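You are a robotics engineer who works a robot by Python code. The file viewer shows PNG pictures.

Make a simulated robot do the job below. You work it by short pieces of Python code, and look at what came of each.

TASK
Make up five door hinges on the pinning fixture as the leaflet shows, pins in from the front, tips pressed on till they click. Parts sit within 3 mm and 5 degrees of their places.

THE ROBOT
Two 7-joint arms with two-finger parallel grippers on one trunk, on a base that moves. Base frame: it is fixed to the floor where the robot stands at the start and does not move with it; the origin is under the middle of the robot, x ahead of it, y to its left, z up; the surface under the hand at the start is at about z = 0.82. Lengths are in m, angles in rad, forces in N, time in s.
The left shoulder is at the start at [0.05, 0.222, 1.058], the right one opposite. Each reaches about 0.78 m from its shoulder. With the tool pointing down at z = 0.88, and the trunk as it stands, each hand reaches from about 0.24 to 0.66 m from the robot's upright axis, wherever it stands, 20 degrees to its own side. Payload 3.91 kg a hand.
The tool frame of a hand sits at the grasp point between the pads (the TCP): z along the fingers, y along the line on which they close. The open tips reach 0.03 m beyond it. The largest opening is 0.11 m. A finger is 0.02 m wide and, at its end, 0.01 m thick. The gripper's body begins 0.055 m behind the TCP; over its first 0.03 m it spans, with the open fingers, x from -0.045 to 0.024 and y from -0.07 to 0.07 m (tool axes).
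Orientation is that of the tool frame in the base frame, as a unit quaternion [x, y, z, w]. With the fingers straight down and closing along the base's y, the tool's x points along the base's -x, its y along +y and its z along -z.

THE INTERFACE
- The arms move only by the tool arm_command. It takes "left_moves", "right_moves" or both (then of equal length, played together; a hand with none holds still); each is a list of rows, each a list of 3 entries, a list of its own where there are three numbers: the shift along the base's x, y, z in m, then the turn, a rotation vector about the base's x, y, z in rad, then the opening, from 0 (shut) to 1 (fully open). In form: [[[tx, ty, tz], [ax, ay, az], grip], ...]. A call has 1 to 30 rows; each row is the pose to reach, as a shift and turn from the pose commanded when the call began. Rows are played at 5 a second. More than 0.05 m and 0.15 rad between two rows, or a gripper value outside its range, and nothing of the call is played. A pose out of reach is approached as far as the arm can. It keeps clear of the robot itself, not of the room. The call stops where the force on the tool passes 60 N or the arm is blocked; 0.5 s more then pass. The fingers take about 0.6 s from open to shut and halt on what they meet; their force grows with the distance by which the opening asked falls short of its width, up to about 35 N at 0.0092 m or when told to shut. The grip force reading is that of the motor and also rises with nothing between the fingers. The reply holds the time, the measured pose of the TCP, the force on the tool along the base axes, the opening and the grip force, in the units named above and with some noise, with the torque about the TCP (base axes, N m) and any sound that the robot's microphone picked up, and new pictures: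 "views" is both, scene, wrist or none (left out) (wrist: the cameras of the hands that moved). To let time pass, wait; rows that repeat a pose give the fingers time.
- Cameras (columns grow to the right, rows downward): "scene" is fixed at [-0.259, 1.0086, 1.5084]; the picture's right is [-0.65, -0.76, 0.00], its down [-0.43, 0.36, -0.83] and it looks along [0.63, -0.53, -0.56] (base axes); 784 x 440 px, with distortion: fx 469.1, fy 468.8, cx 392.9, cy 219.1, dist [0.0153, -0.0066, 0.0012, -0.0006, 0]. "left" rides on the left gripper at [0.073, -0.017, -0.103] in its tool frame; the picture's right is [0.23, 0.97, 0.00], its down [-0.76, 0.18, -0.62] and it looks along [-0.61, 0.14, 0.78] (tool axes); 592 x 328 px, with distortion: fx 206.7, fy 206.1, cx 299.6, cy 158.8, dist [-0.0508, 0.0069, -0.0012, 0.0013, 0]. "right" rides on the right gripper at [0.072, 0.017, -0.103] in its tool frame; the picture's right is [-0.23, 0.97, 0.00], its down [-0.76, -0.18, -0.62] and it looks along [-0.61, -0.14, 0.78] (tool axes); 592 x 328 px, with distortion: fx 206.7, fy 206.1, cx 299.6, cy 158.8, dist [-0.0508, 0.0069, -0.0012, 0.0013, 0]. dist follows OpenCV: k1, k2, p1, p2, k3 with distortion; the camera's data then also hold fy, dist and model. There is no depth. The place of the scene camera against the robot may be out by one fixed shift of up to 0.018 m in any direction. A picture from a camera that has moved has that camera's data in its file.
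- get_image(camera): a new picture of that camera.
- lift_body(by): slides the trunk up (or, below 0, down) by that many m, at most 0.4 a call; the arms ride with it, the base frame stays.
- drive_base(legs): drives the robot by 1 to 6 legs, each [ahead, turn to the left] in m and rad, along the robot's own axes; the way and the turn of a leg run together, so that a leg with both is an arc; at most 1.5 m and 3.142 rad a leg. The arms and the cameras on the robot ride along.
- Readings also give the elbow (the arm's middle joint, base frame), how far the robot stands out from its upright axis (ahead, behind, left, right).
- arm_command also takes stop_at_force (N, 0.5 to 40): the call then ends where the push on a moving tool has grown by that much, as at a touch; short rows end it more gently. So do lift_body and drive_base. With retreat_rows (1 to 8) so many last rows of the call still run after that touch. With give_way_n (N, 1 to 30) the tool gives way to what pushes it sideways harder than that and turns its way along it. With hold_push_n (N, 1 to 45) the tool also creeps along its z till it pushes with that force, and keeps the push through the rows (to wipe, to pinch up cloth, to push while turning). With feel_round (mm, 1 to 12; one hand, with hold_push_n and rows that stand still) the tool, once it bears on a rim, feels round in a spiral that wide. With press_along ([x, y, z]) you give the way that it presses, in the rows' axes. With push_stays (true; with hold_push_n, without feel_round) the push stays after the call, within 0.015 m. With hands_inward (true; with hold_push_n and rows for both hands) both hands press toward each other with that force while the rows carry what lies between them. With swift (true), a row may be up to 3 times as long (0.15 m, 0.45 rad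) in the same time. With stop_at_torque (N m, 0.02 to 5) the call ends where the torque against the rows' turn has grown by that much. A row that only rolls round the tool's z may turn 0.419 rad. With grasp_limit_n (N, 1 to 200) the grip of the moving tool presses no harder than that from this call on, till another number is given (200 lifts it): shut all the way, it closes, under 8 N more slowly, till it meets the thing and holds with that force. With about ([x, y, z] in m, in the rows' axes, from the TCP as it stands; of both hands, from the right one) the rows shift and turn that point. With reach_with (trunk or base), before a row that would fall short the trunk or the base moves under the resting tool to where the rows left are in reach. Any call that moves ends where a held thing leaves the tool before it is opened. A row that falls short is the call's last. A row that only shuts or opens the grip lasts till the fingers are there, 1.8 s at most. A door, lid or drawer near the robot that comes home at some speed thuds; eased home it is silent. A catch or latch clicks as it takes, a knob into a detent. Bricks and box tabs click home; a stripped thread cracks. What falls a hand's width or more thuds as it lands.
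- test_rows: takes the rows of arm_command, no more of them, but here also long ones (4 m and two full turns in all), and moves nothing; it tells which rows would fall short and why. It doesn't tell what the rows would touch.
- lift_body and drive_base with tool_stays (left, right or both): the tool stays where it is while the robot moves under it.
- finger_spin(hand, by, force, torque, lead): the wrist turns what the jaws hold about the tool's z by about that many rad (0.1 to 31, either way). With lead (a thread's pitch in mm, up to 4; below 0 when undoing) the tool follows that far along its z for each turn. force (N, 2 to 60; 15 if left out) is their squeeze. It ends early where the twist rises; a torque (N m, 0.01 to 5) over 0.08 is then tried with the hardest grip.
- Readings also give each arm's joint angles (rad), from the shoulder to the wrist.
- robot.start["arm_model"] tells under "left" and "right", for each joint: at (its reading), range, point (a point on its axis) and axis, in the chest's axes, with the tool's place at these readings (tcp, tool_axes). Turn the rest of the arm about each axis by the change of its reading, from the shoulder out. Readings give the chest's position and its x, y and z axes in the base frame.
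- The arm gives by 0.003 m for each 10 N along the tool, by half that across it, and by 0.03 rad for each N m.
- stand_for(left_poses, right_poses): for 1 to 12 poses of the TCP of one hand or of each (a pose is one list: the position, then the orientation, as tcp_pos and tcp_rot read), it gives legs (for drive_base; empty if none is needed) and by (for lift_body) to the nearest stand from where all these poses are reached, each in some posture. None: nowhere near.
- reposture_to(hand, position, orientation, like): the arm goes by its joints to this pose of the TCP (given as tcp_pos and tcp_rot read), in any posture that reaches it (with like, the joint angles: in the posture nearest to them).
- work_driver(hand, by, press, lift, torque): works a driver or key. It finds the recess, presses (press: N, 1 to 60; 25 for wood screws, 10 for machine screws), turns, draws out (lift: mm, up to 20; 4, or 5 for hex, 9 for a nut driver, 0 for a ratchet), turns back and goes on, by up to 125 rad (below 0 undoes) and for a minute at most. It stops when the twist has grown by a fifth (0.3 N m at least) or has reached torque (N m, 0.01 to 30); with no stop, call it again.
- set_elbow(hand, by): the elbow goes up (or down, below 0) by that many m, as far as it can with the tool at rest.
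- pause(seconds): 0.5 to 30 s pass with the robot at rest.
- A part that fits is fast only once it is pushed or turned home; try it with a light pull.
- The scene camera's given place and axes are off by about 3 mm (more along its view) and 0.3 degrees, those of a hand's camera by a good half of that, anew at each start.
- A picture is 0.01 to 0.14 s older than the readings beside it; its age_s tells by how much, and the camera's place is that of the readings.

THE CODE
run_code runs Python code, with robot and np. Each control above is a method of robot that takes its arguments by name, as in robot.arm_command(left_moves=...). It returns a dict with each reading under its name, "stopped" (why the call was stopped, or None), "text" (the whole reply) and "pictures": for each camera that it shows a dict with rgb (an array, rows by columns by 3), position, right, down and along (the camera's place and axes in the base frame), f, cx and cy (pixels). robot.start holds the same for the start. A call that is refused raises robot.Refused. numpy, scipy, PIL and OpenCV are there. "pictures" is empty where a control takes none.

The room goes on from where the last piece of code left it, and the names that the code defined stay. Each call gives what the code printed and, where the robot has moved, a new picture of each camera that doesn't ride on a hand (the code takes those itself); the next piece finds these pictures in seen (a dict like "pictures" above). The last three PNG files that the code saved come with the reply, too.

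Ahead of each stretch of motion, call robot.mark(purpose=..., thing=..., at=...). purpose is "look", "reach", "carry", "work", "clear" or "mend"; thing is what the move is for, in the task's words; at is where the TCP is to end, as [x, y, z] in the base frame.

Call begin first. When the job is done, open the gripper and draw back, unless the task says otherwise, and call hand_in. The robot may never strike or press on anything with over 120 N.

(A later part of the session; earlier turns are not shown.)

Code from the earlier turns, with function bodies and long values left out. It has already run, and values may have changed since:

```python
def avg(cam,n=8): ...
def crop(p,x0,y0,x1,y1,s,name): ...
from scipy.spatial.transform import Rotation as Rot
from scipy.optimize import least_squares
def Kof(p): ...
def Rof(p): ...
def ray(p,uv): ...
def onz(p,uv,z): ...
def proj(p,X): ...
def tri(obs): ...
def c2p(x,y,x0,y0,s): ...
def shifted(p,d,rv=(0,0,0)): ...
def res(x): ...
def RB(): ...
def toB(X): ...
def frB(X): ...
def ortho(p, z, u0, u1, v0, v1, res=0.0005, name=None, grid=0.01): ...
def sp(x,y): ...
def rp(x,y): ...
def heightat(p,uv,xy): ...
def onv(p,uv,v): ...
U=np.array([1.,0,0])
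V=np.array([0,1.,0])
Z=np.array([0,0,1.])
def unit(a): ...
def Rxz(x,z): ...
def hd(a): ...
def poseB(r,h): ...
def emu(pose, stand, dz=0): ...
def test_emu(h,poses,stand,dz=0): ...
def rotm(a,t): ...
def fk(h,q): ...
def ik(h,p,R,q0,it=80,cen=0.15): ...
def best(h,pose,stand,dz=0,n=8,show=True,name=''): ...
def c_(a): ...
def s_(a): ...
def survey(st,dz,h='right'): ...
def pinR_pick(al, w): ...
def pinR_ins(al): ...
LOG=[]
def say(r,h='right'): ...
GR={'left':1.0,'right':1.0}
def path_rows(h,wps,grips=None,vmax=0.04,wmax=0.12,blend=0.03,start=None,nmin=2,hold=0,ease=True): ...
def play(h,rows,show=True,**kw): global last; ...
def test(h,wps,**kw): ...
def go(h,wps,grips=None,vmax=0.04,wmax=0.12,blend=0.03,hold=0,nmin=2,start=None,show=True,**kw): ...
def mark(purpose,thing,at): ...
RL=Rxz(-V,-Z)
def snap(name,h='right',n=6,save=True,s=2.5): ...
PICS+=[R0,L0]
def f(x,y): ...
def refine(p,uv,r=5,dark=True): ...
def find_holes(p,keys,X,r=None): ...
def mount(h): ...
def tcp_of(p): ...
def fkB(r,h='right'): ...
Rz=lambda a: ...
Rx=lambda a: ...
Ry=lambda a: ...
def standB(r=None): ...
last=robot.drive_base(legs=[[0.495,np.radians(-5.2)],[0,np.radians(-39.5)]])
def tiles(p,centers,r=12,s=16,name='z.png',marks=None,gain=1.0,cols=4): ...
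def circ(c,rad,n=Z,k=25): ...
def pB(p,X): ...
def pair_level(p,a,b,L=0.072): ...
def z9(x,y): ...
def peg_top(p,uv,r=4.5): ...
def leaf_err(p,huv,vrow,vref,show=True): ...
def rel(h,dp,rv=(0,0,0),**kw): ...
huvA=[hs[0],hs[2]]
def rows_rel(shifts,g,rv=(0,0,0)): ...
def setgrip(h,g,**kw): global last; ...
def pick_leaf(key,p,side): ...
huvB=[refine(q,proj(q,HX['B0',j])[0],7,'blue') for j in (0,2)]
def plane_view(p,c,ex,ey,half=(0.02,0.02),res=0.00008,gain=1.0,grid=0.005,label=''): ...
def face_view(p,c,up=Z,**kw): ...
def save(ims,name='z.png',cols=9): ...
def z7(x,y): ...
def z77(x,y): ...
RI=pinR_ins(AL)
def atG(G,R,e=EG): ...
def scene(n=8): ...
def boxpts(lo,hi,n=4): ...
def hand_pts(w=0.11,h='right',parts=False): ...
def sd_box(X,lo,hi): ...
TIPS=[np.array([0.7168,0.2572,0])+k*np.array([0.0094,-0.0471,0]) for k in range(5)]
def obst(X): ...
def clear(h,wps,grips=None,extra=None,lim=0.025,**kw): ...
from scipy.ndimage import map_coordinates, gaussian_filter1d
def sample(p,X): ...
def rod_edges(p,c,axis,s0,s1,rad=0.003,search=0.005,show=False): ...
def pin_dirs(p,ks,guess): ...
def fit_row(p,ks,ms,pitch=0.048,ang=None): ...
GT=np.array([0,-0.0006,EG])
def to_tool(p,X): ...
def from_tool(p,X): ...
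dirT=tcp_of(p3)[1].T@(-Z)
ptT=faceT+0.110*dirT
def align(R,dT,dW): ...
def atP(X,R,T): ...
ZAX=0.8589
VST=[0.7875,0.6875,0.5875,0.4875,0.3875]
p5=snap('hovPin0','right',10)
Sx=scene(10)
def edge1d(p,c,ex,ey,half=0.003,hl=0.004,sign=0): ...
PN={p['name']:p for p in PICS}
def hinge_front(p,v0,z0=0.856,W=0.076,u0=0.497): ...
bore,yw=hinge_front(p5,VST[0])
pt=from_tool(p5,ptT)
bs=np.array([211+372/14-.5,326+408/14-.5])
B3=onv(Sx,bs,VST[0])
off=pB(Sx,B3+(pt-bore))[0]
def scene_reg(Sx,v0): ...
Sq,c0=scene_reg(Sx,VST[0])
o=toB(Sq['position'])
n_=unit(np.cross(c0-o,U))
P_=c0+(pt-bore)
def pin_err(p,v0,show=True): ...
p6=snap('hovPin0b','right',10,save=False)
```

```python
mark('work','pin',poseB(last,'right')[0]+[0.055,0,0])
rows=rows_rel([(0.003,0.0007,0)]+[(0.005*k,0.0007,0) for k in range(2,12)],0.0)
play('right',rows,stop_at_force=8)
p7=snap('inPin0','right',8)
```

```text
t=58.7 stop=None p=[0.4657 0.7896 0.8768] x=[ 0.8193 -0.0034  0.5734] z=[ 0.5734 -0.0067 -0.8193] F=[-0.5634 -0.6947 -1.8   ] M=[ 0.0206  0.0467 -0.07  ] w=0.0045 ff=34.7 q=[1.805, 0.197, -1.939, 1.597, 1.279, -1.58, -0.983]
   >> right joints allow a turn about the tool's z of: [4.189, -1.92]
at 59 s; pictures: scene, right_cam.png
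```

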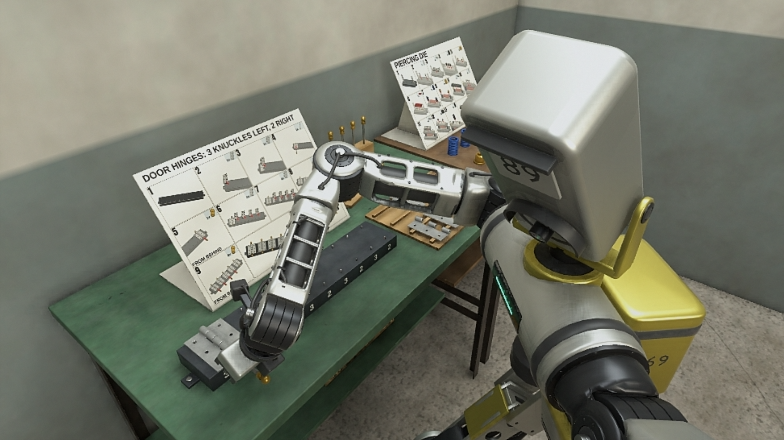

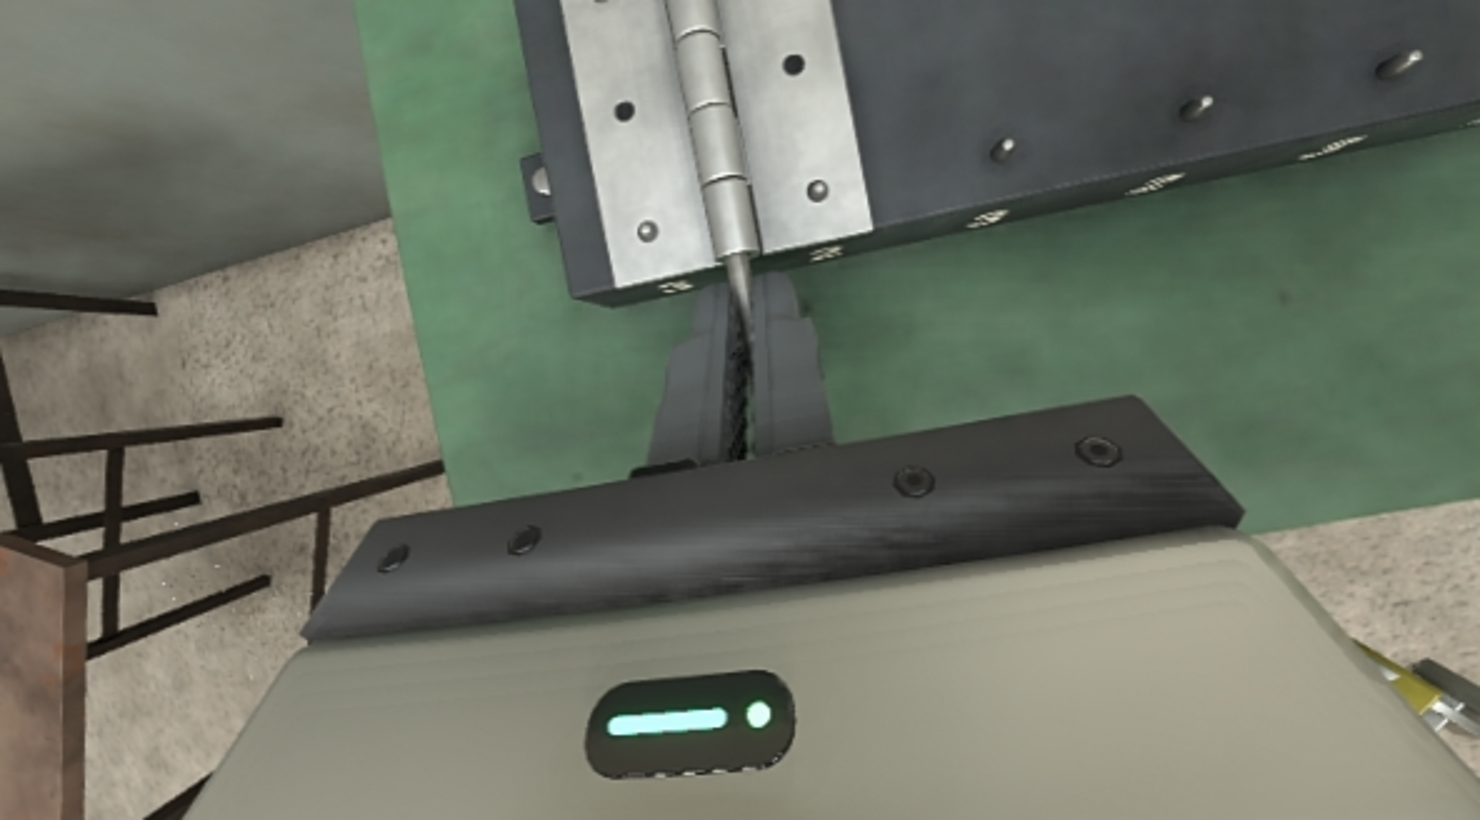

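```python
p0,_=poseB(last,'right')
mark('reach','pin head',p0+[-0.0585,0,0])
rows=rows_rel([(0,0,0)]*2,0.25)+rows_rel([(-0.012,0,0),(-0.035,0,0),(-0.053,0,0),(-0.0585,0,0)],0.25)
play('right',rows)
p8=snap('atHead0','right',8)
tp,Rt=tcp_of(p8); G=tp+Rt@GT; bore,yw=hinge_front(p8,VST[0]); print('G',G,'bore',bore,(G-bore)*1000)
save([plane_view(p8,bore-[0.05,0,0],-V,U,half=(0.03,0.06),res=0.00012,grid=0.005)])
```

```text
t=60.6 stop=None p=[0.4083 0.7911 0.8764] x=[ 0.8193 -0.0034  0.5734] z=[ 0.5734 -0.0067 -0.8193] F=[1.138  0.9772 0.8   ] M=[-0.0152  0.0238  0.02  ] w=0.0275 ff=0.0 q=[1.81, 0.098, -1.911, 1.658, 1.326, -1.646, -0.841]
   >> right joints allow a turn about the tool's z of: [4.014, -2.094]
G [0.4207 0.7892 0.8592] bore [0.4975 0.7879 0.8597] [-76.7722   1.294   -0.4676]
at 61 s; pictures: scene, right_cam.png, z.png
```

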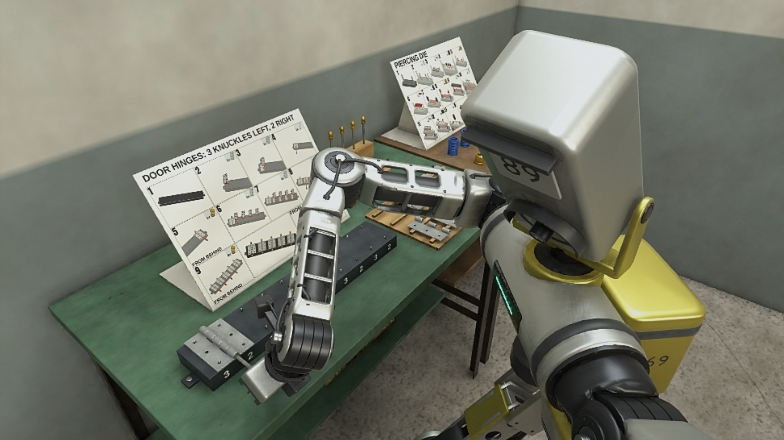

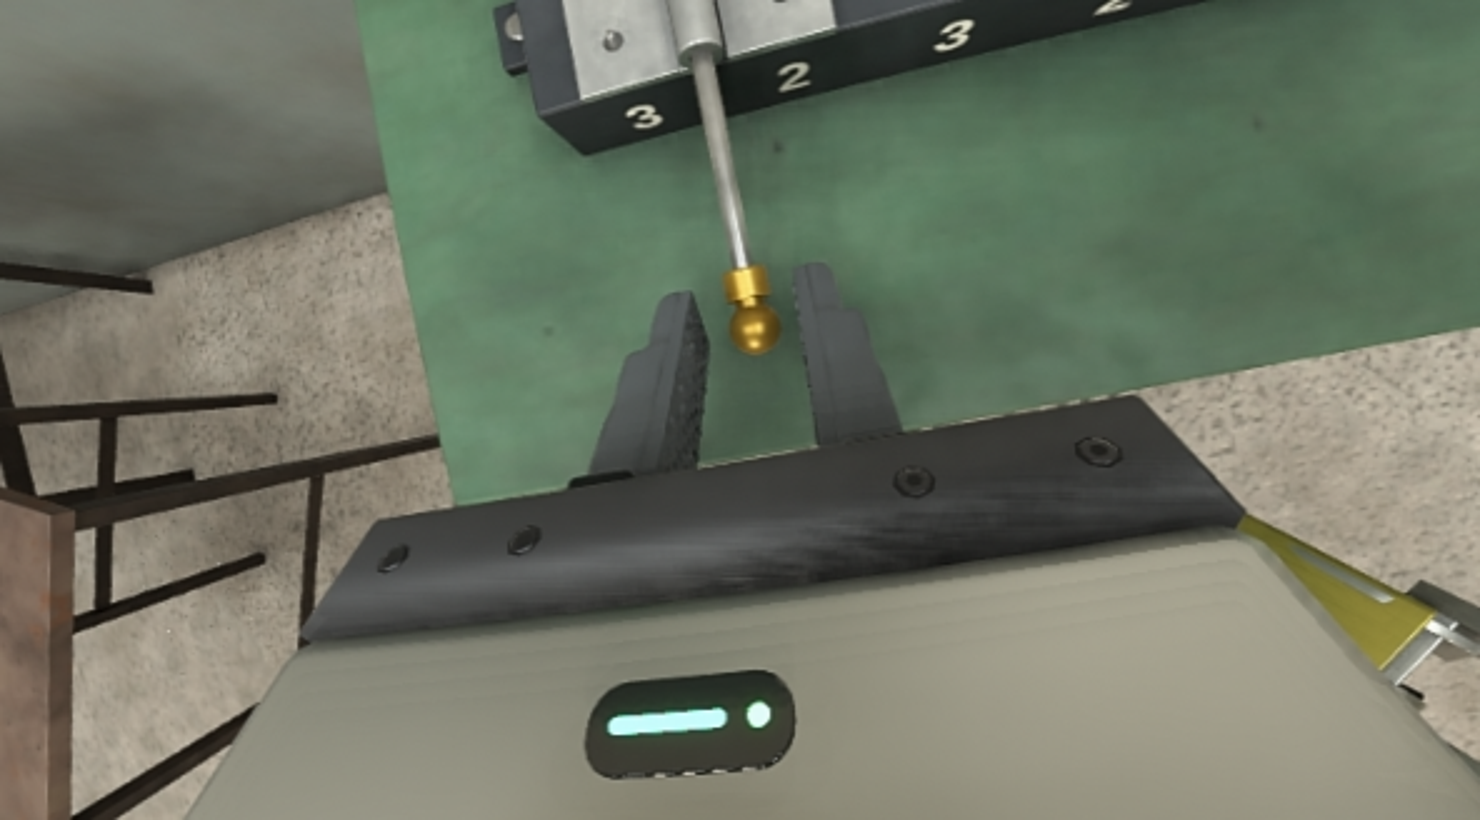

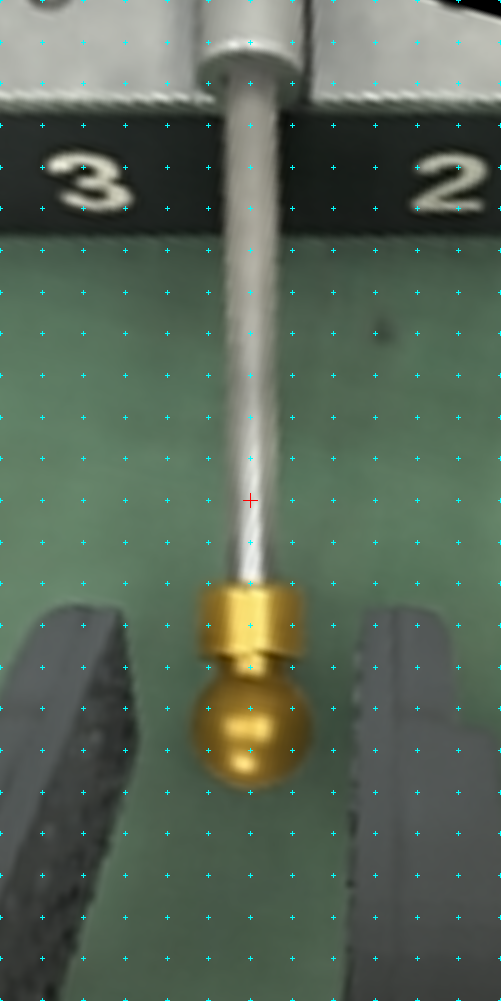

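```python
play('right',rows_rel([(0,-0.001,0)],0.16)+rows_rel([(0,-0.001,0)]*2,0.0))
p0,_=poseB(last,'right')
mark('work','pin',p0+[0.0602,0,0])
rows=rows_rel([(0.005*k,0,0.0006*min(1,k/8)) for k in range(1,15)],0.0)
play('right',rows,stop_at_force=14); print(poseB(last,'right')[0]-p0)
p9=snap('homePin0','right',8)
```

```text
t=61.2 stop=None p=[0.4095 0.7904 0.8769] x=[ 0.8192 -0.0021  0.5735] z=[ 0.5735 -0.0042 -0.8192] F=[-0.1529  1.1604  0.4   ] M=[0.0119 0.0076 0.02  ] w=0.0126 ff=35.1 q=[1.81, 0.101, -1.913, 1.662, 1.326, -1.644, -0.841]
   >> right joints allow a turn about the tool's z of: [4.014, -2.094]
t=64.3 stop=None p=[0.4701 0.7903 0.8798] x=[0.8245 0.0022 0.5659] z=[ 0.5659 -0.0061 -0.8245] F=[-12.9161  -2.3652   4.5   ] M=[-0.0892  0.2451 -0.05  ] w=0.0127 ff=35.0 q=[1.805, 0.211, -1.936, 1.59, 1.286, -1.571, -1.009]
   >> right joints allow a turn about the tool's z of: [4.189, -1.92]
[ 0.0605 -0.0001  0.0029]
at 64 s; pictures: scene, right_cam.png
```

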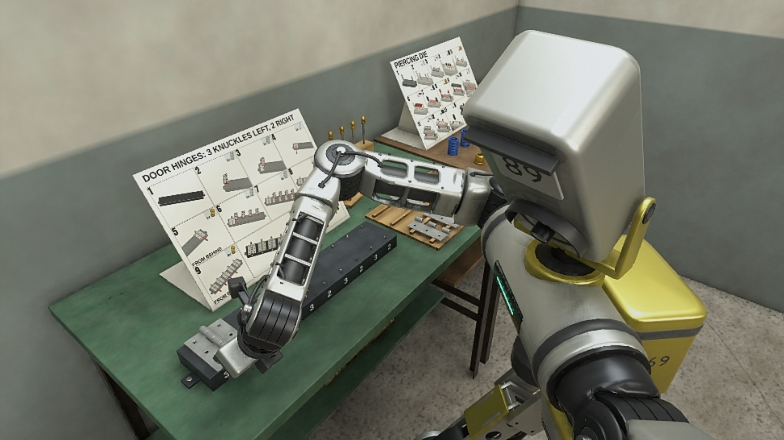

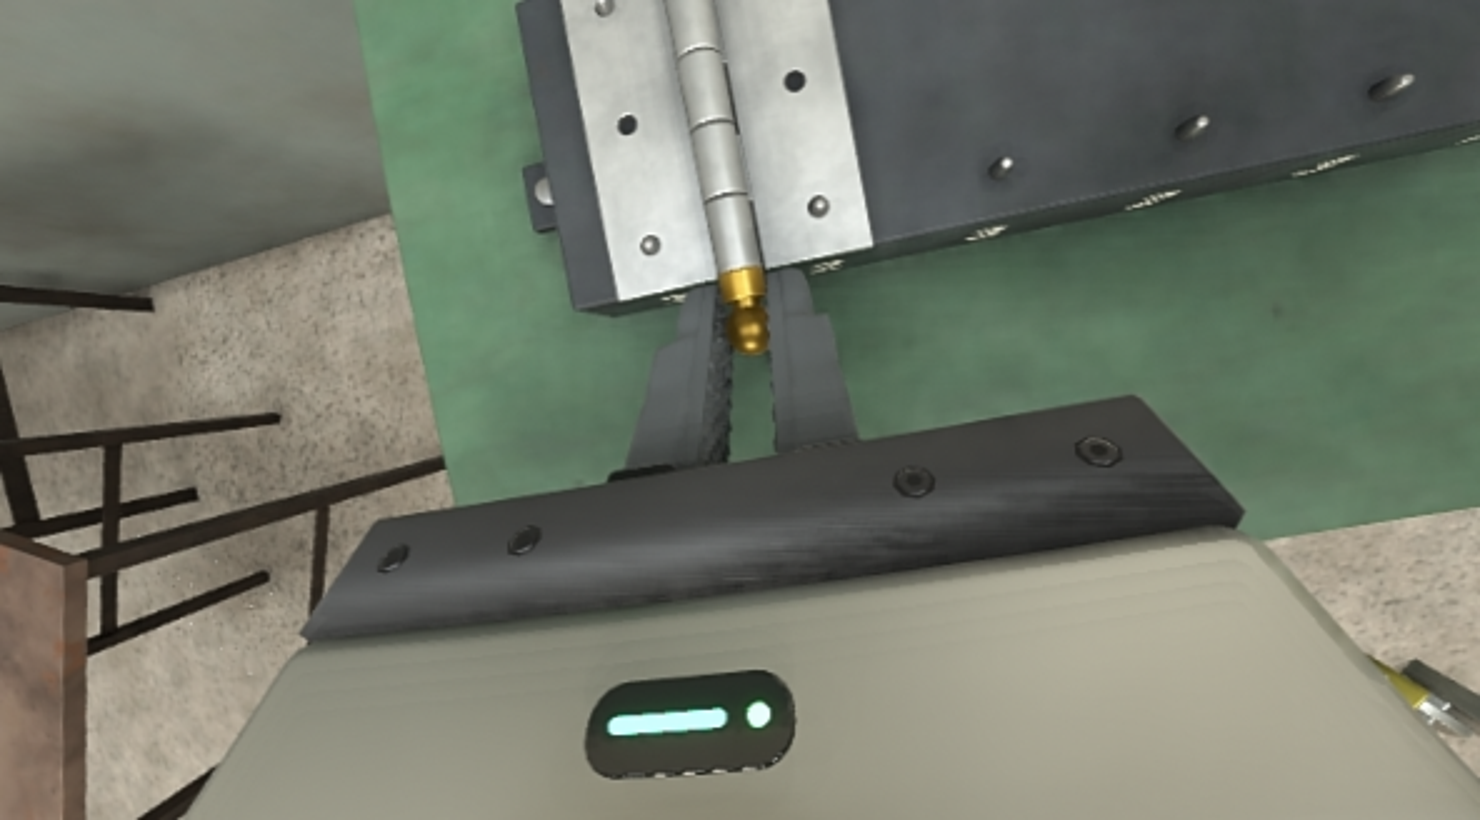

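```python
def hinge_from_holes(p,v0,du=0.0):
    K=[np.array([0.546+du,v0+s*0.025,0.8556]) for s in (1,-1)]
    hs=[refine(p,pB(p,k)[0],6,'blue') for k in K]
    hh=pair_level(p,*hs,0.050); return hh.mean(0)+[-du,0,0.0033]   # hinge centre on the axis
c9=hinge_from_holes(p9,VST[0]); print(c9)
a=plane_view(p9,c9-[0.05,0,0],-V,U,half=(0.02,0.03),res=0.00008,grid=0.005)
print(last['text'])
play('right',rows_rel([(-0.004,0,0),(-0.008,0,0),(-0.011,0,0),(-0.013,0,0),(-0.013,0,0),(-0.013,0,0)],0.0)); print(last['right_mean force'],toB(last['right_mean force']))
p10=snap('pullPin0','right',8,save=False)
c10=hinge_from_holes(p10,VST[0]); print(c10)
save([a,plane_view(p10,c10-[0.05,0,0],-V,U,half=(0.02,0.03),res=0.00008,grid=0.005)])
```

```text
[0.5485 0.7896 0.8591]
time_s: 64.3
left_tcp_pos: [-0.2528, 1.0092, 1.0793]
left_tcp_rot: [-0.467, 0.885, 0.001, 0.001]
left_wrist_force: [0.1, -0.1, 0.1]
left_moment: [0.01, 0.0, 0.0]
left_width: 0.1101
left_finger_force: 0.0
left_joint angles: [0.215, 2.053, 0.101, 1.754, 2.107, -1.784, 0.215]
left_elbow: [-0.4423, 0.8076, 1.1993]
right_tcp_pos: [0.2882, 0.8732, 0.8798]
right_tcp_rot: [0.95, 0.104, 0.295, -0.029]
right_wrist_force: [-12.1, -5.1, 4.5]
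right_moment: [-0.14, 0.22, -0.05]
right_width: 0.0127
right_finger_force: 35.0
right_joint angles: [1.805, 0.211, -1.936, 1.59, 1.286, -1.571, -1.009]
right_elbow: [0.3459, 0.6274, 1.12]
right joints allow a turn about the tool's z of: [4.189, -1.92]
trunk travel left (down, up): [-0.299, 0.183]
robot x, y, heading: [-0.0661, 0.4977, 0.969]
stands out: [0.538, 0.293, 0.552, 0.329]
chest position: [-0.0669, 0.4982, 1.0559]
chest axes: [[0.5659, 0.8245, 0.0013], [-0.8245, 0.5659, -0.0007], [-0.0014, -0.0007, 1.0]]
t=65.6 stop=None p=[0.4649 0.7897 0.8788] x=[ 0.8159 -0.0051  0.5781] z=[ 0.5781 -0.0079 -0.8159] F=[ 1.379  -1.6366  2.6   ] M=[-0.0379 -0.0326  0.01  ] w=0.0129 ff=35.0 q=[1.805, 0.201, -1.936, 1.6, 1.278, -1.587, -0.981]
   >> right joints allow a turn about the tool's z of: [4.189, -1.92]
[1.41, 0.16, 2.37] [ 1.4113 -0.1484  2.37  ]
[0.5481 0.7886 0.8591]
at 66 s; pictures: scene, z.png
```

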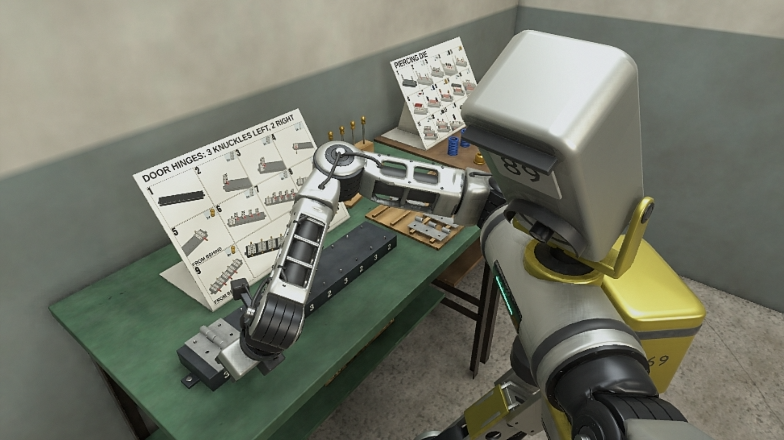

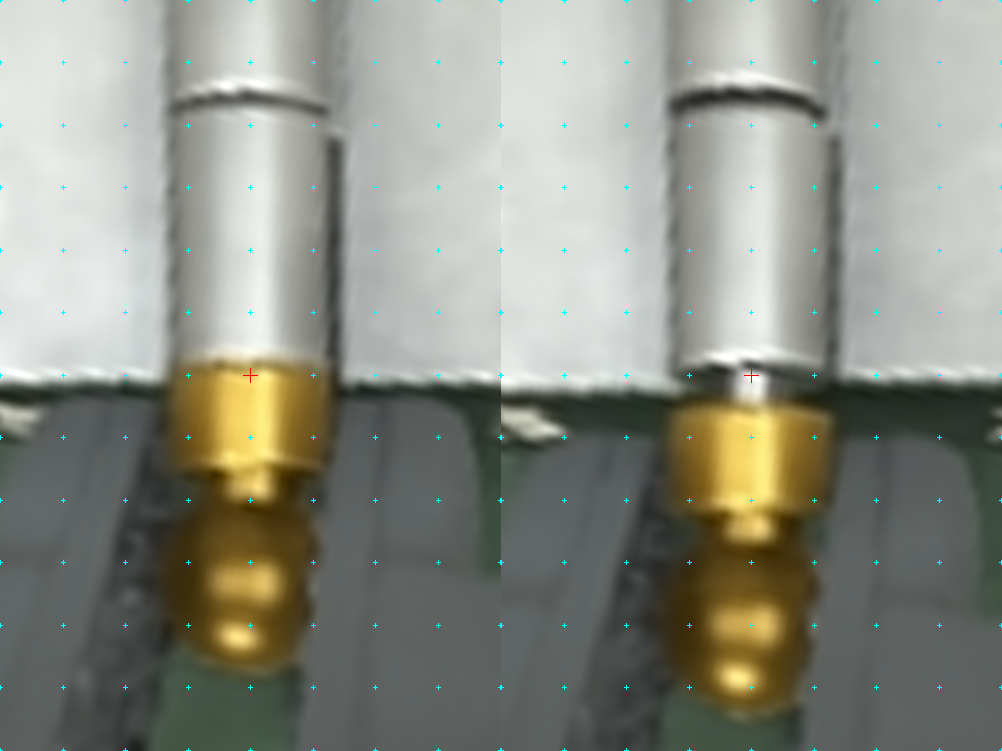

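```python
play('right',rows_rel([(0.003,0,0.0003),(0.006,0,0.0005),(0.007,0,0.0005)],0.0))
p11=snap('homePin0b','right',8,save=False); c11=hinge_from_holes(p11,VST[0])
save([plane_view(p11,c11-[0.05,0,0],-V,U,half=(0.02,0.03),res=0.00008,grid=0.005)])
AT=50; WT=12
RT=pinR_pick(AT,WT); BT=np.array([-0.004,-0.0006,0.0255])   # ball centre in the tool
RV=Rxz(-U,-Z)
RLB=pinR_pick(45,0)
p0,_=poseB(last,'right')
tipk=1; ball=TIPS[tipk]+[0,0,0.847]
wT=[(p0+[-0.025,0,0.03],RI),((0.46,0.60,0.95),Rz(10)@RL),((0.58,0.30,0.94),Rz(35)@pinR_pick(25,0)),atP(ball-0.035*RT[:,2],RT,BT)]
clear('right',wT,[0.3]*4,vmax=0.045,wmax=0.135)
RS=Rx(10)@Ry(3.3)@RV; print(RS)
test('right',wT+[atP(ball,RT,BT),atP((0.67,0.17,0.84),RV,BT),atP((0.60,0.3,0.93),RV,BT),atP((0.61,0.76,0.92),RS,BT),atP((0.634,VST[0],ZAX),RS,BT),atP((0.59,VST[0],ZAX),RS,BT)])
print(poseB(last,'left'))
wL=[atG((0.36,0.85,0.95),pinR_pick(35,10)),atG((0.478-0.03,VST[0],ZAX+0.012),RLB)]
test('left',wL+[atG((0.478,VST[0],ZAX),RLB),atG((0.50,VST[0],ZAX),RLB)])
clear('left',wL+[atG((0.478,VST[0],ZAX),RLB)],[0.3]*3)
```

```text
t=66.4 stop=None p=[0.4695 0.7887 0.8791] x=[ 0.8207 -0.0037  0.5714] z=[ 0.5713 -0.0065 -0.8207] F=[-4.0455 -0.2314  3.1   ] M=[-0.0054  0.0217  0.08  ] w=0.0129 ff=34.6 q=[1.805, 0.211, -1.934, 1.599, 1.276, -1.58, -0.997]
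   >> right joints allow a turn about the tool's z of: [4.189, -1.92]
28 rows; near: {('finger', 'fixture'): (np.float64(0.0128), 0), ('finger', 'tip1'): (np.float64(0.0222), 27), ('cam', 'tray'): (np.float64(0.0221), 27)}
[[-0.9983  0.     -0.0576]
 [-0.01    0.9848  0.1734]
 [ 0.0567  0.1736 -0.9832]]
TEST: right hand would fall short: row 8, 9, 10 (row 8: joint 7 at its end (1 is at the shoulder); short by 0.118 m and 1.606 rad; another posture of the arm reaches the last pose; with reach_with the robot looks for a place from which the rows are in reach)
(array([-0.0274,  1.0402,  1.0802]), array([[-0.7294, -0.6841, -0.0011],
       [-0.6841,  0.7294,  0.0039],
       [-0.0019,  0.0035, -1.    ]]))
TEST: left hand would fall short: row 1, 2, 3, 4 (row 1: the arm would meet the other arm; short by 0.028 m and 0.052 rad; the last pose is in reach with the trunk moved by 0.15 m; with reach_with the robot looks for a place from which the rows are in reach)
18 rows; near: {('finger', 'fixture'): (np.float64(0.0033), 17)}
at 66 s; pictures: scene, z.png
```

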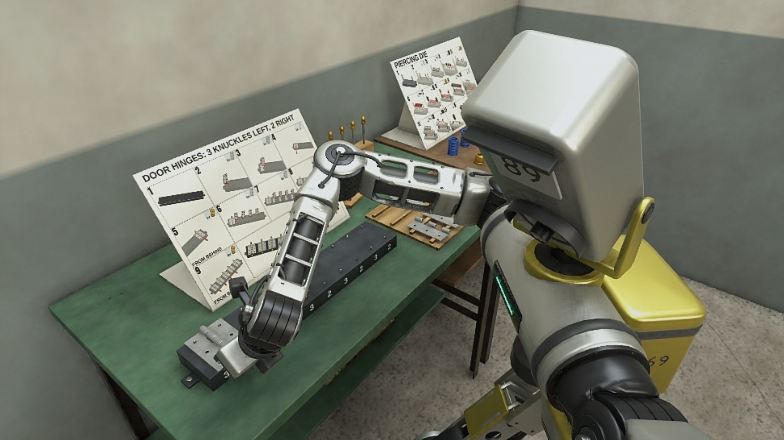

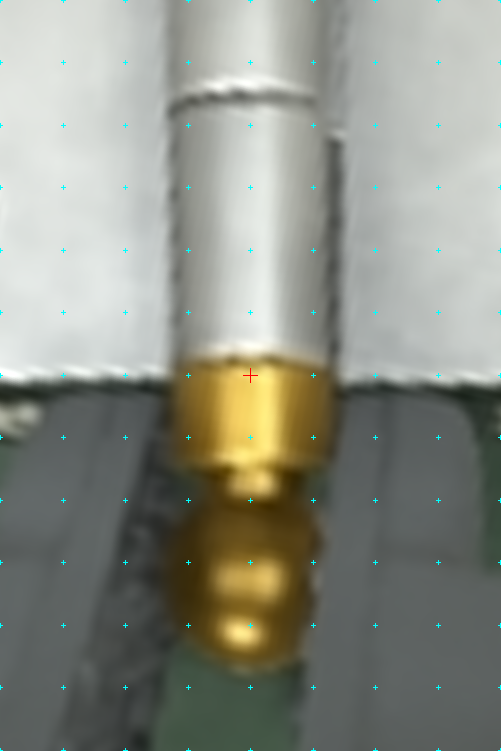

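```python
def unwrap(rows):
    prev=np.zeros(3); out=[]
    for a,b,g_ in rows:
        b=np.array(b); n=np.linalg.norm(b)
        if n>1e-6:
            c=[b*(n+2*np.pi*k)/n for k in (-1,0,1)]; b=min(c,key=lambda x:np.linalg.norm(x-prev))
        prev=b; out.append([list(a),list(b),g_])
    return out
_pr=path_rows
def path_rows(*a,**k): return unwrap(_pr(*a,**k))
def trows(h,wps):
    p0,R0_=poseB(last,h)
    return unwrap([[list(frB(np.array(p)-p0)),list(frB(Rot.from_matrix(R@R0_.T).as_rotvec())),GR[h]] for p,R in wps])
def test(h,wps): print('TEST:',robot.test_rows(**{h+'_moves':trows(h,wps)})['text'])
def pad(rows,h,n,lead=0):
    rows=[[[0,0,0],[0,0,0],GR[h]]]*lead+rows
    return rows+[rows[-1]]*(n-len(rows))
def play2(L,R_,**kw):
    global last
    while L:
        r=robot.arm_command(left_moves=L[:30],right_moves=R_[:30],**kw); last=r; LOG.append(r['text']); GR['left']=L[:30][-1][2]; GR['right']=R_[:30][-1][2]
        if r['stopped'] or len(L)<=30: break
        def reb(rows):
            t0=np.array(rows[29][0]);Q=Rot.from_rotvec(rows[29][1])
            return unwrap([[list(np.array(a)-t0),list((Rot.from_rotvec(b)*Q.inv()).as_rotvec()),g] for a,b,g in rows[30:]])
        L,R_=reb(L),reb(R_)
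    say(r,'left'); say(r,'right'); return r
test('right',wT+[atP(ball,RT,BT),atP((0.67,0.17,0.84),RV,BT),atP((0.60,0.3,0.93),RV,BT),atP((0.61,0.76,0.92),RS,BT),atP((0.634,VST[0],ZAX),RS,BT),atP((0.59,VST[0],ZAX),RS,BT)])
g0=GR['right']; GR['right']=0.25
Rr=path_rows('right',wT,[0.25,0.28,0.28,0.28],vmax=0.045,wmax=0.135)
Lr=path_rows('left',wL,[0.4,0.28],vmax=0.04)
print(len(Rr),len(Lr)); n=len(Rr)
print(robot.test_rows(left_moves=pad(Lr,'left',n,n-len(Lr)),right_moves=Rr)['text']); GR['right']=g0
```

```text
TEST: every row is in reach
28 17
left hand would fall short: row 24, 25, 26, 27, 28 (row 24: joint 1, 2 at its end (1 is at the shoulder); short by 0.004 m and 0.0 rad; the last pose is in reach with the trunk moved by 0.05 m; with reach_with the robot looks for a place from which the rows are in reach)
at 66 s; pictures: scene
```

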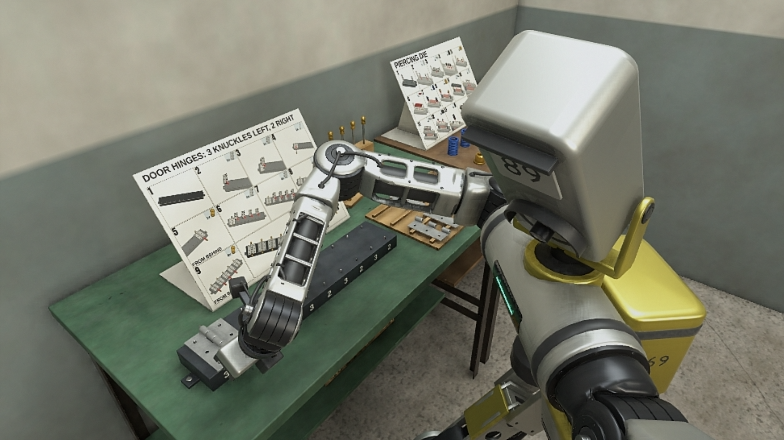

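```python
st=tuple(standB()); print(st)
for al in (45,25):
    print('al',al)
    r_=best('left',atG((0.478,VST[0],ZAX),pinR_pick(al,0)),st,0,name='S1',n=10)
for hdg,ks in [(30,(1,2)),(20,(2,3)),(8,(3,4))]:
    for k in ks:
        for al,rl in [(30,0),(30,-25)]:
            best('left',atG((0.478,VST[k],ZAX),Rx(rl)@pinR_pick(al,0)),(st[0],st[1],hdg),0,name=f'h{hdg} S{k+1} al{al} roll{rl}',n=5)
for al in (15,25,35):
    R_=pinR_pick(al,0)
    w_=[atG((0.36,0.85,0.95),pinR_pick(al*0.7,10)),atG((0.478-0.03,VST[0],ZAX+0.012),R_),atG((0.50,VST[0],ZAX),R_)]
    Lr=path_rows('left',w_,[0.4,0.28,0.28],vmax=0.04); print(al,robot.test_rows(left_moves=pad(Lr,'left',n,n-len(Lr)),right_moves=Rr)['text'])
```

```text
(np.float64(0.043091390707707226), np.float64(0.5002043802755787), np.float64(43.041954814791396))
al 45
S1 0.68 [ 1.16  0.27 -1.25  1.72  0.76 -1.16  0.62] elbow [0.32 0.28 0.95]
al 25
S1 0.54 [ 1.49  0.14 -1.49  1.43  1.25 -1.26  0.56] elbow [0.35 0.24 1.04]
S1 0.46 [ 1.66  0.14 -1.71  1.43 -1.71  1.08 -2.54] elbow [0.35 0.24 1.08]
h30 S2 al30 roll0 0.68 [ 1.5   0.28 -1.54  1.79  1.06 -1.31  1.04] elbow [0.34 0.28 1.04]
h30 S2 al30 roll0 0.66 [ 1.72  0.26 -1.78  1.79 -1.95  1.11 -2.  ] elbow [0.34 0.28 1.1 ]
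h30 S2 al30 roll-25 0.74 [ 1.48  0.47 -1.57  1.78 -1.78  0.89 -2.19] elbow [0.32 0.34 1.03]
h30 S3 al30 roll0 0.39 [ 1.52 -0.01 -1.57  1.69  1.03 -1.38  1.23] elbow [0.35 0.2  1.04]
h30 S3 al30 roll-25 0.61 [ 1.53  0.21 -1.64  1.77 -1.94  0.9  -1.86] elbow [0.34 0.27 1.05]
h30 S3 al30 roll-25 0.6 [ 1.27  0.19 -1.36  1.77  1.06 -1.15  1.14] elbow [0.33 0.26 0.97]
h20 S3 al30 roll0 0.59 [ 1.56  0.19 -1.62  1.85  1.04 -1.41  1.37] elbow [0.35 0.26 1.06]
h20 S3 al30 roll-25 0.57 [ 1.28  0.42 -1.37  1.94  1.02 -1.15  1.29] elbow [0.32 0.32 0.98]
h20 S3 al30 roll-25 0.57 [ 1.51  0.43 -1.62  1.94 -2.04  0.96 -1.73] elbow [0.33 0.33 1.04]
h20 S4 al30 roll0 0.26 [ 1.61 -0.14 -1.65  1.63  1.08 -1.42  1.48] elbow [0.34 0.16 1.07]
h20 S4 al30 roll0 0.24 [ 1.77 -0.16 -1.78  1.63 -1.93  1.27 -1.59] elbow [0.34 0.15 1.11]
h20 S4 al30 roll-25 NONE
h8 S4 al30 roll0 0.48 [ 1.67  0.08 -1.71  1.81  1.11 -1.45  1.66] elbow [0.35 0.23 1.08]
h8 S4 al30 roll-25 0.52 [ 1.23  0.33 -1.35  1.99  0.83 -1.33  1.58] elbow [0.32 0.3  0.97]
h8 S4 al30 roll-25 0.52 [ 1.56  0.35 -1.67  1.99 -2.19  1.08 -1.35] elbow [0.34 0.31 1.05]
h8 S5 al30 roll0 0.15 [ 1.63 -0.25 -1.67  1.48  1.11 -1.48  1.63] elbow [0.33 0.13 1.07]
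h8 S5 al30 roll0 0.13 [ 1.76 -0.27 -1.78  1.48 -1.9   1.36 -1.46] elbow [0.33 0.12 1.11]
h8 S5 al30 roll-25 0.41 [ 1.29  0.01 -1.43  1.74  0.78 -1.34  1.69] elbow [0.34 0.2  0.98]
15 left hand would fall short: row 21, 22, 23, 24, 25, 26, 27, 28 (row 21: joint 1, 2 at its end (1 is at the shoulder); short by 0.017 m and 0.017 rad; the last pose is in reach with the trunk moved by -0.15 m; with reach_with the robot looks for a place from which the rows are in reach)
25 left hand would fall short: row 22, 23, 24, 25, 26, 27, 28 (row 22: joint 1, 2 at its end (1 is at the shoulder); short by 0.034 m and 0.052 rad; the last pose is in reach with the trunk moved by -0.2 m; with reach_with the robot looks for a place from which the rows are in reach)
35 left hand would fall short: row 22, 23, 24, 25, 26, 27, 28 (row 22: joint 1, 2 at its end (1 is at the shoulder); short by 0.011 m and 0.017 rad; the last pose is in reach with the trunk moved by -0.2 m; with reach_with the robot looks for a place from which the rows are in reach)
at 66 s; pictures: scene
```

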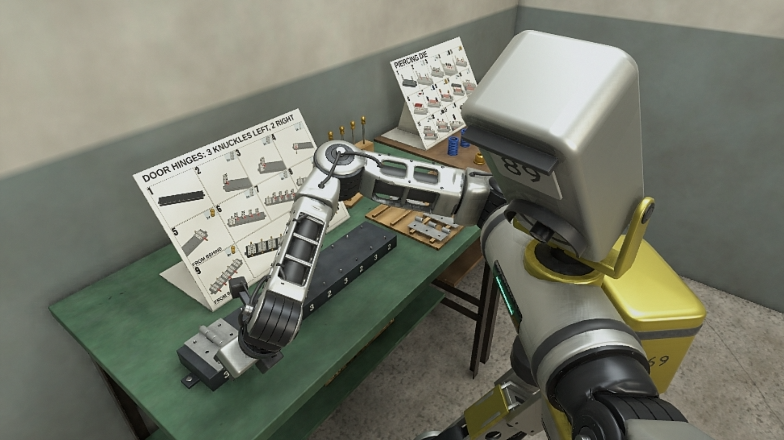

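```python
p0,_=poseB(last,'right')
mark('clear','pin',p0+[-0.025,0,0.03])
setgrip('right',0.25)
mark('reach','tip',atP(ball,RT,BT)[0])
wT[0]=(poseB(last,'right')[0]+[-0.025,0,0.03],RI)
go('right',wT,[0.25,0.28,0.28,0.28],vmax=0.045,wmax=0.135); print(toB(last['right_elbow']))
t1=snap('preTip1','right',8); print(from_tool(t1,BT))
```

```text
t=73.6 stop=None p=[0.6793 0.1997 0.8834] x=[-0.6296 -0.1312 -0.7657] z=[ 0.7499  0.1547 -0.6432] F=[ 0.1953 -0.0432  0.2   ] M=[-0.0206  0.0455  0.01  ] w=0.0298 ff=0.1 q=[2.175, 2.372, -1.881, 1.916, 1.105, -0.963, 0.133]
   >> right joints allow a turn about the tool's z of: [3.142, -6.283]
[0.2633 0.1007 0.94  ]
[0.7031 0.202  0.8705]
at 74 s; pictures: scene, right_cam.png
```

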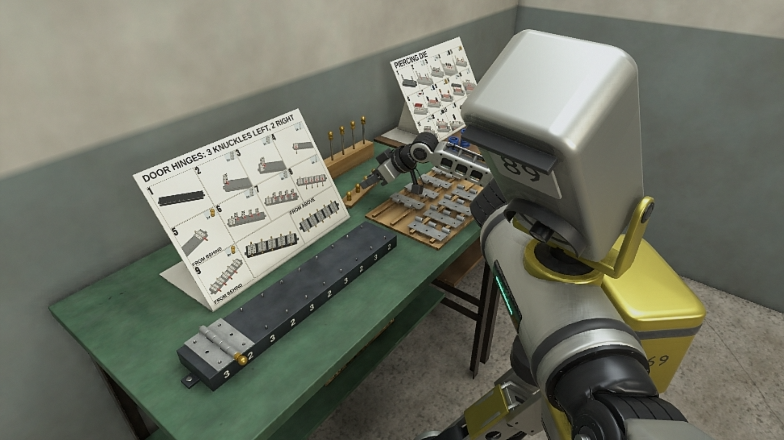

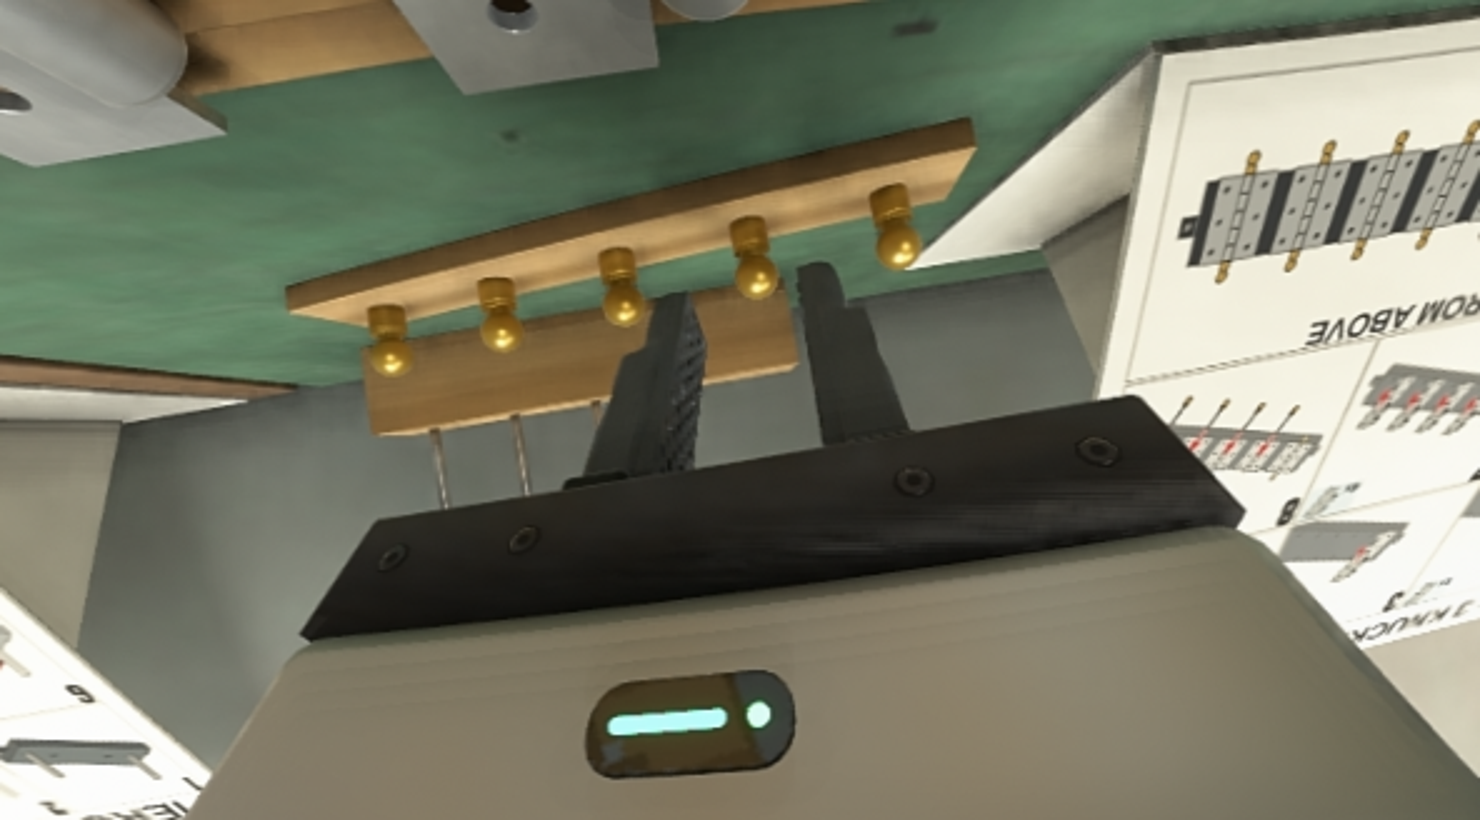

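```python
def ball_fit(p,c,axis=Z,rad=0.0073,arc=(-125,125),it=2):
    """fit the ball's outline; axis points from collar to ball. Returns centre (at guess range) and radius there"""
    o=toB(p['position']); c=np.array(c,float)
    for _ in range(it+1):
        d=unit(c-o); ex=unit(np.cross(d,axis)); ey=np.cross(ex,d)
        an=np.radians(np.linspace(arc[0],arc[1],31)); rs=np.arange(rad-0.0035,rad+0.0035,0.00005)
        dirs=np.outer(np.sin(an),ex)+np.outer(np.cos(an),ey)
        I=sample(p,(c+dirs[:,None,:]*rs[None,:,None]).reshape(-1,3)).reshape(len(an),len(rs),3)
        ch=(I[...,0]-I[...,2])/(I.sum(-1)+30)
        gI=-gaussian_filter1d(ch,5,axis=1,order=1); k=gI.argmax(1); w=gI.max(1)
        P_=np.c_[np.sin(an),np.cos(an)]*rs[k][:,None]
        s=least_squares(lambda x:(np.hypot(P_[:,0]-x[0],P_[:,1]-x[1])-x[2])*1000*np.sqrt(w/w.max()),[0,0,rad],loss='soft_l1',f_scale=0.15,x_scale=1e-3)
        c=c+ex*s.x[0]+ey*s.x[1]
    return c,s.x[2],np.std(s.fun)
def tip_row(p,ks,guess):
    o=toB(p['position']); D=[]
    for k in ks:
        c,r_,e=ball_fit(p,guess[k]); D.append(unit(c-o)); print(k,c,round(r_*1000,2),round(e,2))
    D=np.array(D); ks=np.array(ks)
    def pts(x): return x[:3]+np.outer(ks,[np.sin(x[3]),-np.cos(x[3]),0])*0.048
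    s=least_squares(lambda x:np.cross(pts(x)-o,D).ravel()*1000,[0.7168,0.2572,0.847,0.197])
    print('row',s.x,np.round(np.linalg.norm(s.fun.reshape(-1,3),axis=1),2))
    return [s.x[:3]+k*0.048*np.array([np.sin(s.x[3]),-np.cos(s.x[3]),0]) for k in range(5)]
gs=[toB(onz(t1,[f(*u)],0.847))[0] for u in [(898,246),(756,276),(623,303),(502,330),(390,356)]]
TB=tip_row(t1,range(5),gs)
ims=[]
for k in range(5):
    print(ball_fit(t1,TB[k])); ims.append(face_view(t1,TB[k],half=(0.014,0.026),res=0.0001,grid=0.002)[0])
save(ims); print(face_view(t1,TB[1])[1])
```

```text
0 [0.7189 0.2563 0.8473] 6.91 0.13
1 [0.7287 0.209  0.847 ] 6.91 0.43
2 [0.7361 0.1617 0.8474] 6.71 0.23
3 [0.7458 0.1144 0.8473] 6.68 0.36
4 [0.7561 0.0654 0.8448] 6.63 1.2
row [0.7206 0.2566 0.8468 0.1689] [0.35 0.3  0.46 0.71 1.19]
(array([0.7205, 0.2569, 0.8469]), np.float64(0.006979952419952305), np.float64(0.12293004251772996))
(array([0.7287, 0.209 , 0.8469]), np.float64(0.006920371496840454), np.float64(0.4267636376471661))
(array([0.7368, 0.1616, 0.8472]), np.float64(0.006729767814368746), np.float64(0.23391776320923685))
(array([0.745 , 0.1148, 0.8473]), np.float64(0.006579190714516215), np.float64(0.5488104473327303))
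(array([0.7519, 0.0667, 0.844 ]), np.float64(0.007398915836967396), np.float64(1.4522786848883869))
74.7549069530473
at 74 s; pictures: z.png
```

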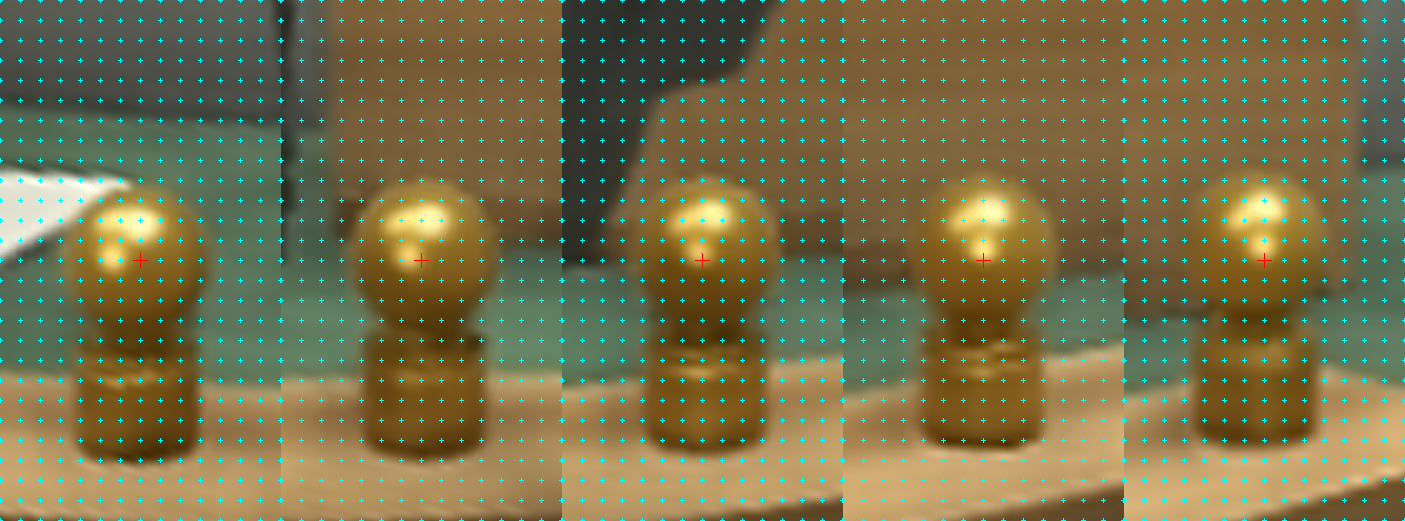

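```python
def tip_row2(p,ks,guess,ang=None):
    ms=[]
    for k in ks:
        m,w,off=rod_edges(p,np.r_[guess[k][:2],0],Z,0.830,0.834,rad=0.0061,search=0.003); ms.append(m); print(k,m,round(w*1000,2),round(off*1000,2))
    ms=np.array(ms); o=toB(p['position'])[:2]; dd=ms[:,:2]-o; n=np.c_[-dd[:,1],dd[:,0]]/np.linalg.norm(dd,axis=1)[:,None]
    def res(x):
        a=x[2] if ang is None else ang
        P_=x[:2]+np.outer(ks,[np.sin(a),-np.cos(a)])*0.048; return np.r_[((P_-o)*n).sum(1)*1000,1e-3*x[2]]
    s=least_squares(res,[0.717,0.257,0.19]); print('row',s.x,s.fun); a=s.x[2] if ang is None else ang
    return [np.r_[s.x[:2]+k*0.048*np.array([np.sin(a),-np.cos(a)]),0.847] for k in range(5)]
TB=tip_row2(t1,range(5),TB)
save([plane_view(t1,TB[k],-np.cross(Z,unit((TB[k]-toB(t1['position']))*[1,1,0])),Z,half=(0.014,0.026),res=0.0001,grid=0.002) for k in range(5)])
print(TB[1]-from_tool(t1,BT))
```

```text
0 [0.7205 0.2569 0.832 ] 12.55 -0.33
1 [0.7287 0.2089 0.832 ] 12.6 0.35
2 [0.7367 0.1616 0.832 ] 12.6 0.35
3 [0.7449 0.1148 0.832 ] 12.55 -0.18
4 [0.7533 0.0681 0.832 ] 12.45 -0.88
row [0.7182 0.2559 0.1902] [-0.0209  0.0397  0.0045 -0.0535  0.0295  0.0002]
[ 0.0242  0.0068 -0.0235]
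at 74 s; pictures: z.png
```

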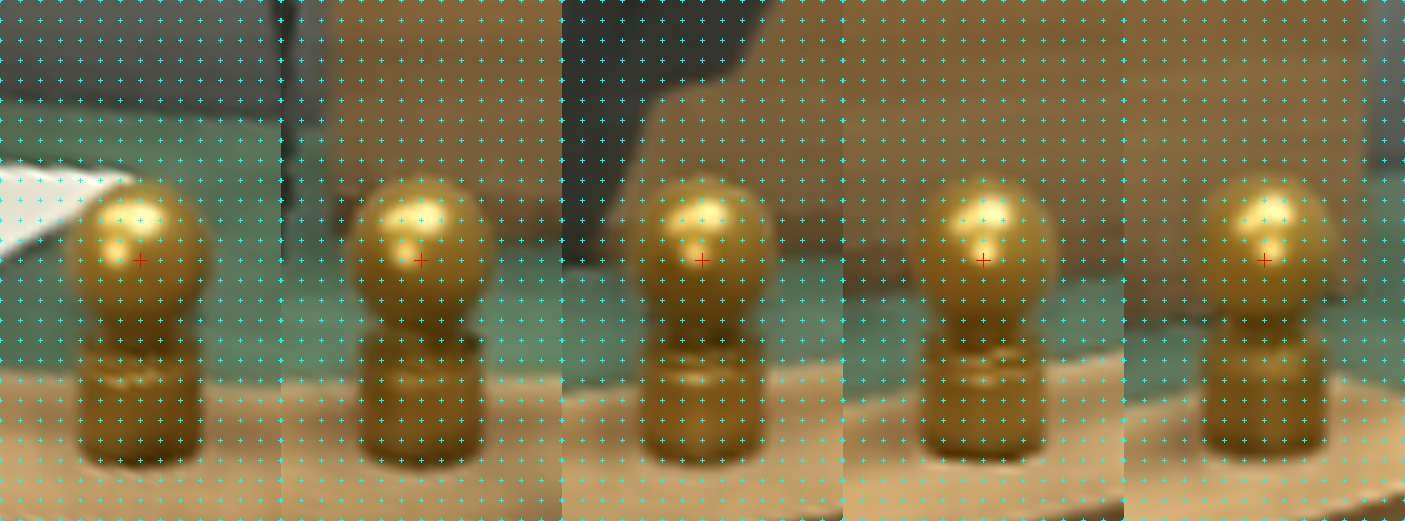

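```python
ball=np.r_[TB[1][:2],0.848]
d=ball-from_tool(t1,BT)
rel('right',d,vmax=0.015,stop_at_force=5)
t2=snap('atTip1','right',8); print(from_tool(t2,BT))
TB2=tip_row2(t2,[0,1,2,3,4],TB)
save([plane_view(t2,TB2[k]+[0,0,0.001],-np.cross(Z,unit((TB2[k]-toB(t2['position']))*[1,1,0])),Z,half=(0.014,0.026),res=0.0001,grid=0.002) for k in range(5)])
print('ball in tool',to_tool(t2,TB2[1]+[0,0,0.001]))
```

```text
t=75.4 stop=None p=[0.7039 0.2076 0.8612] x=[-0.6315 -0.1328 -0.7639] z=[ 0.748   0.1553 -0.6453] F=[-0.5746 -0.2825 -0.1   ] M=[-0.0022 -0.0098  0.    ] w=0.0298 ff=0.0 q=[2.21, 2.304, -1.995, 1.827, 1.061, -0.881, 0.162]
   >> right joints allow a turn about the tool's z of: [3.142, -6.283]
[0.7262 0.2119 0.8464]
0 [0.7174 0.2578 0.832 ] 12.3 -2.05
1 [0.7272 0.2106 0.832 ] 12.5 -1.85
2 [0.7367 0.1632 0.832 ] 12.7 -1.6
3 [0.7461 0.1158 0.832 ] 12.3 -1.4
4 [0.7553 0.0684 0.832 ] 12.15 -1.33
row [0.717  0.2576 0.1947] [ 0.0047 -0.0089 -0.0011  0.0129 -0.0073  0.0002]
ball in tool [-0.0051 -0.0019  0.0243]
at 75 s; pictures: scene, right_cam.png, z.png
```

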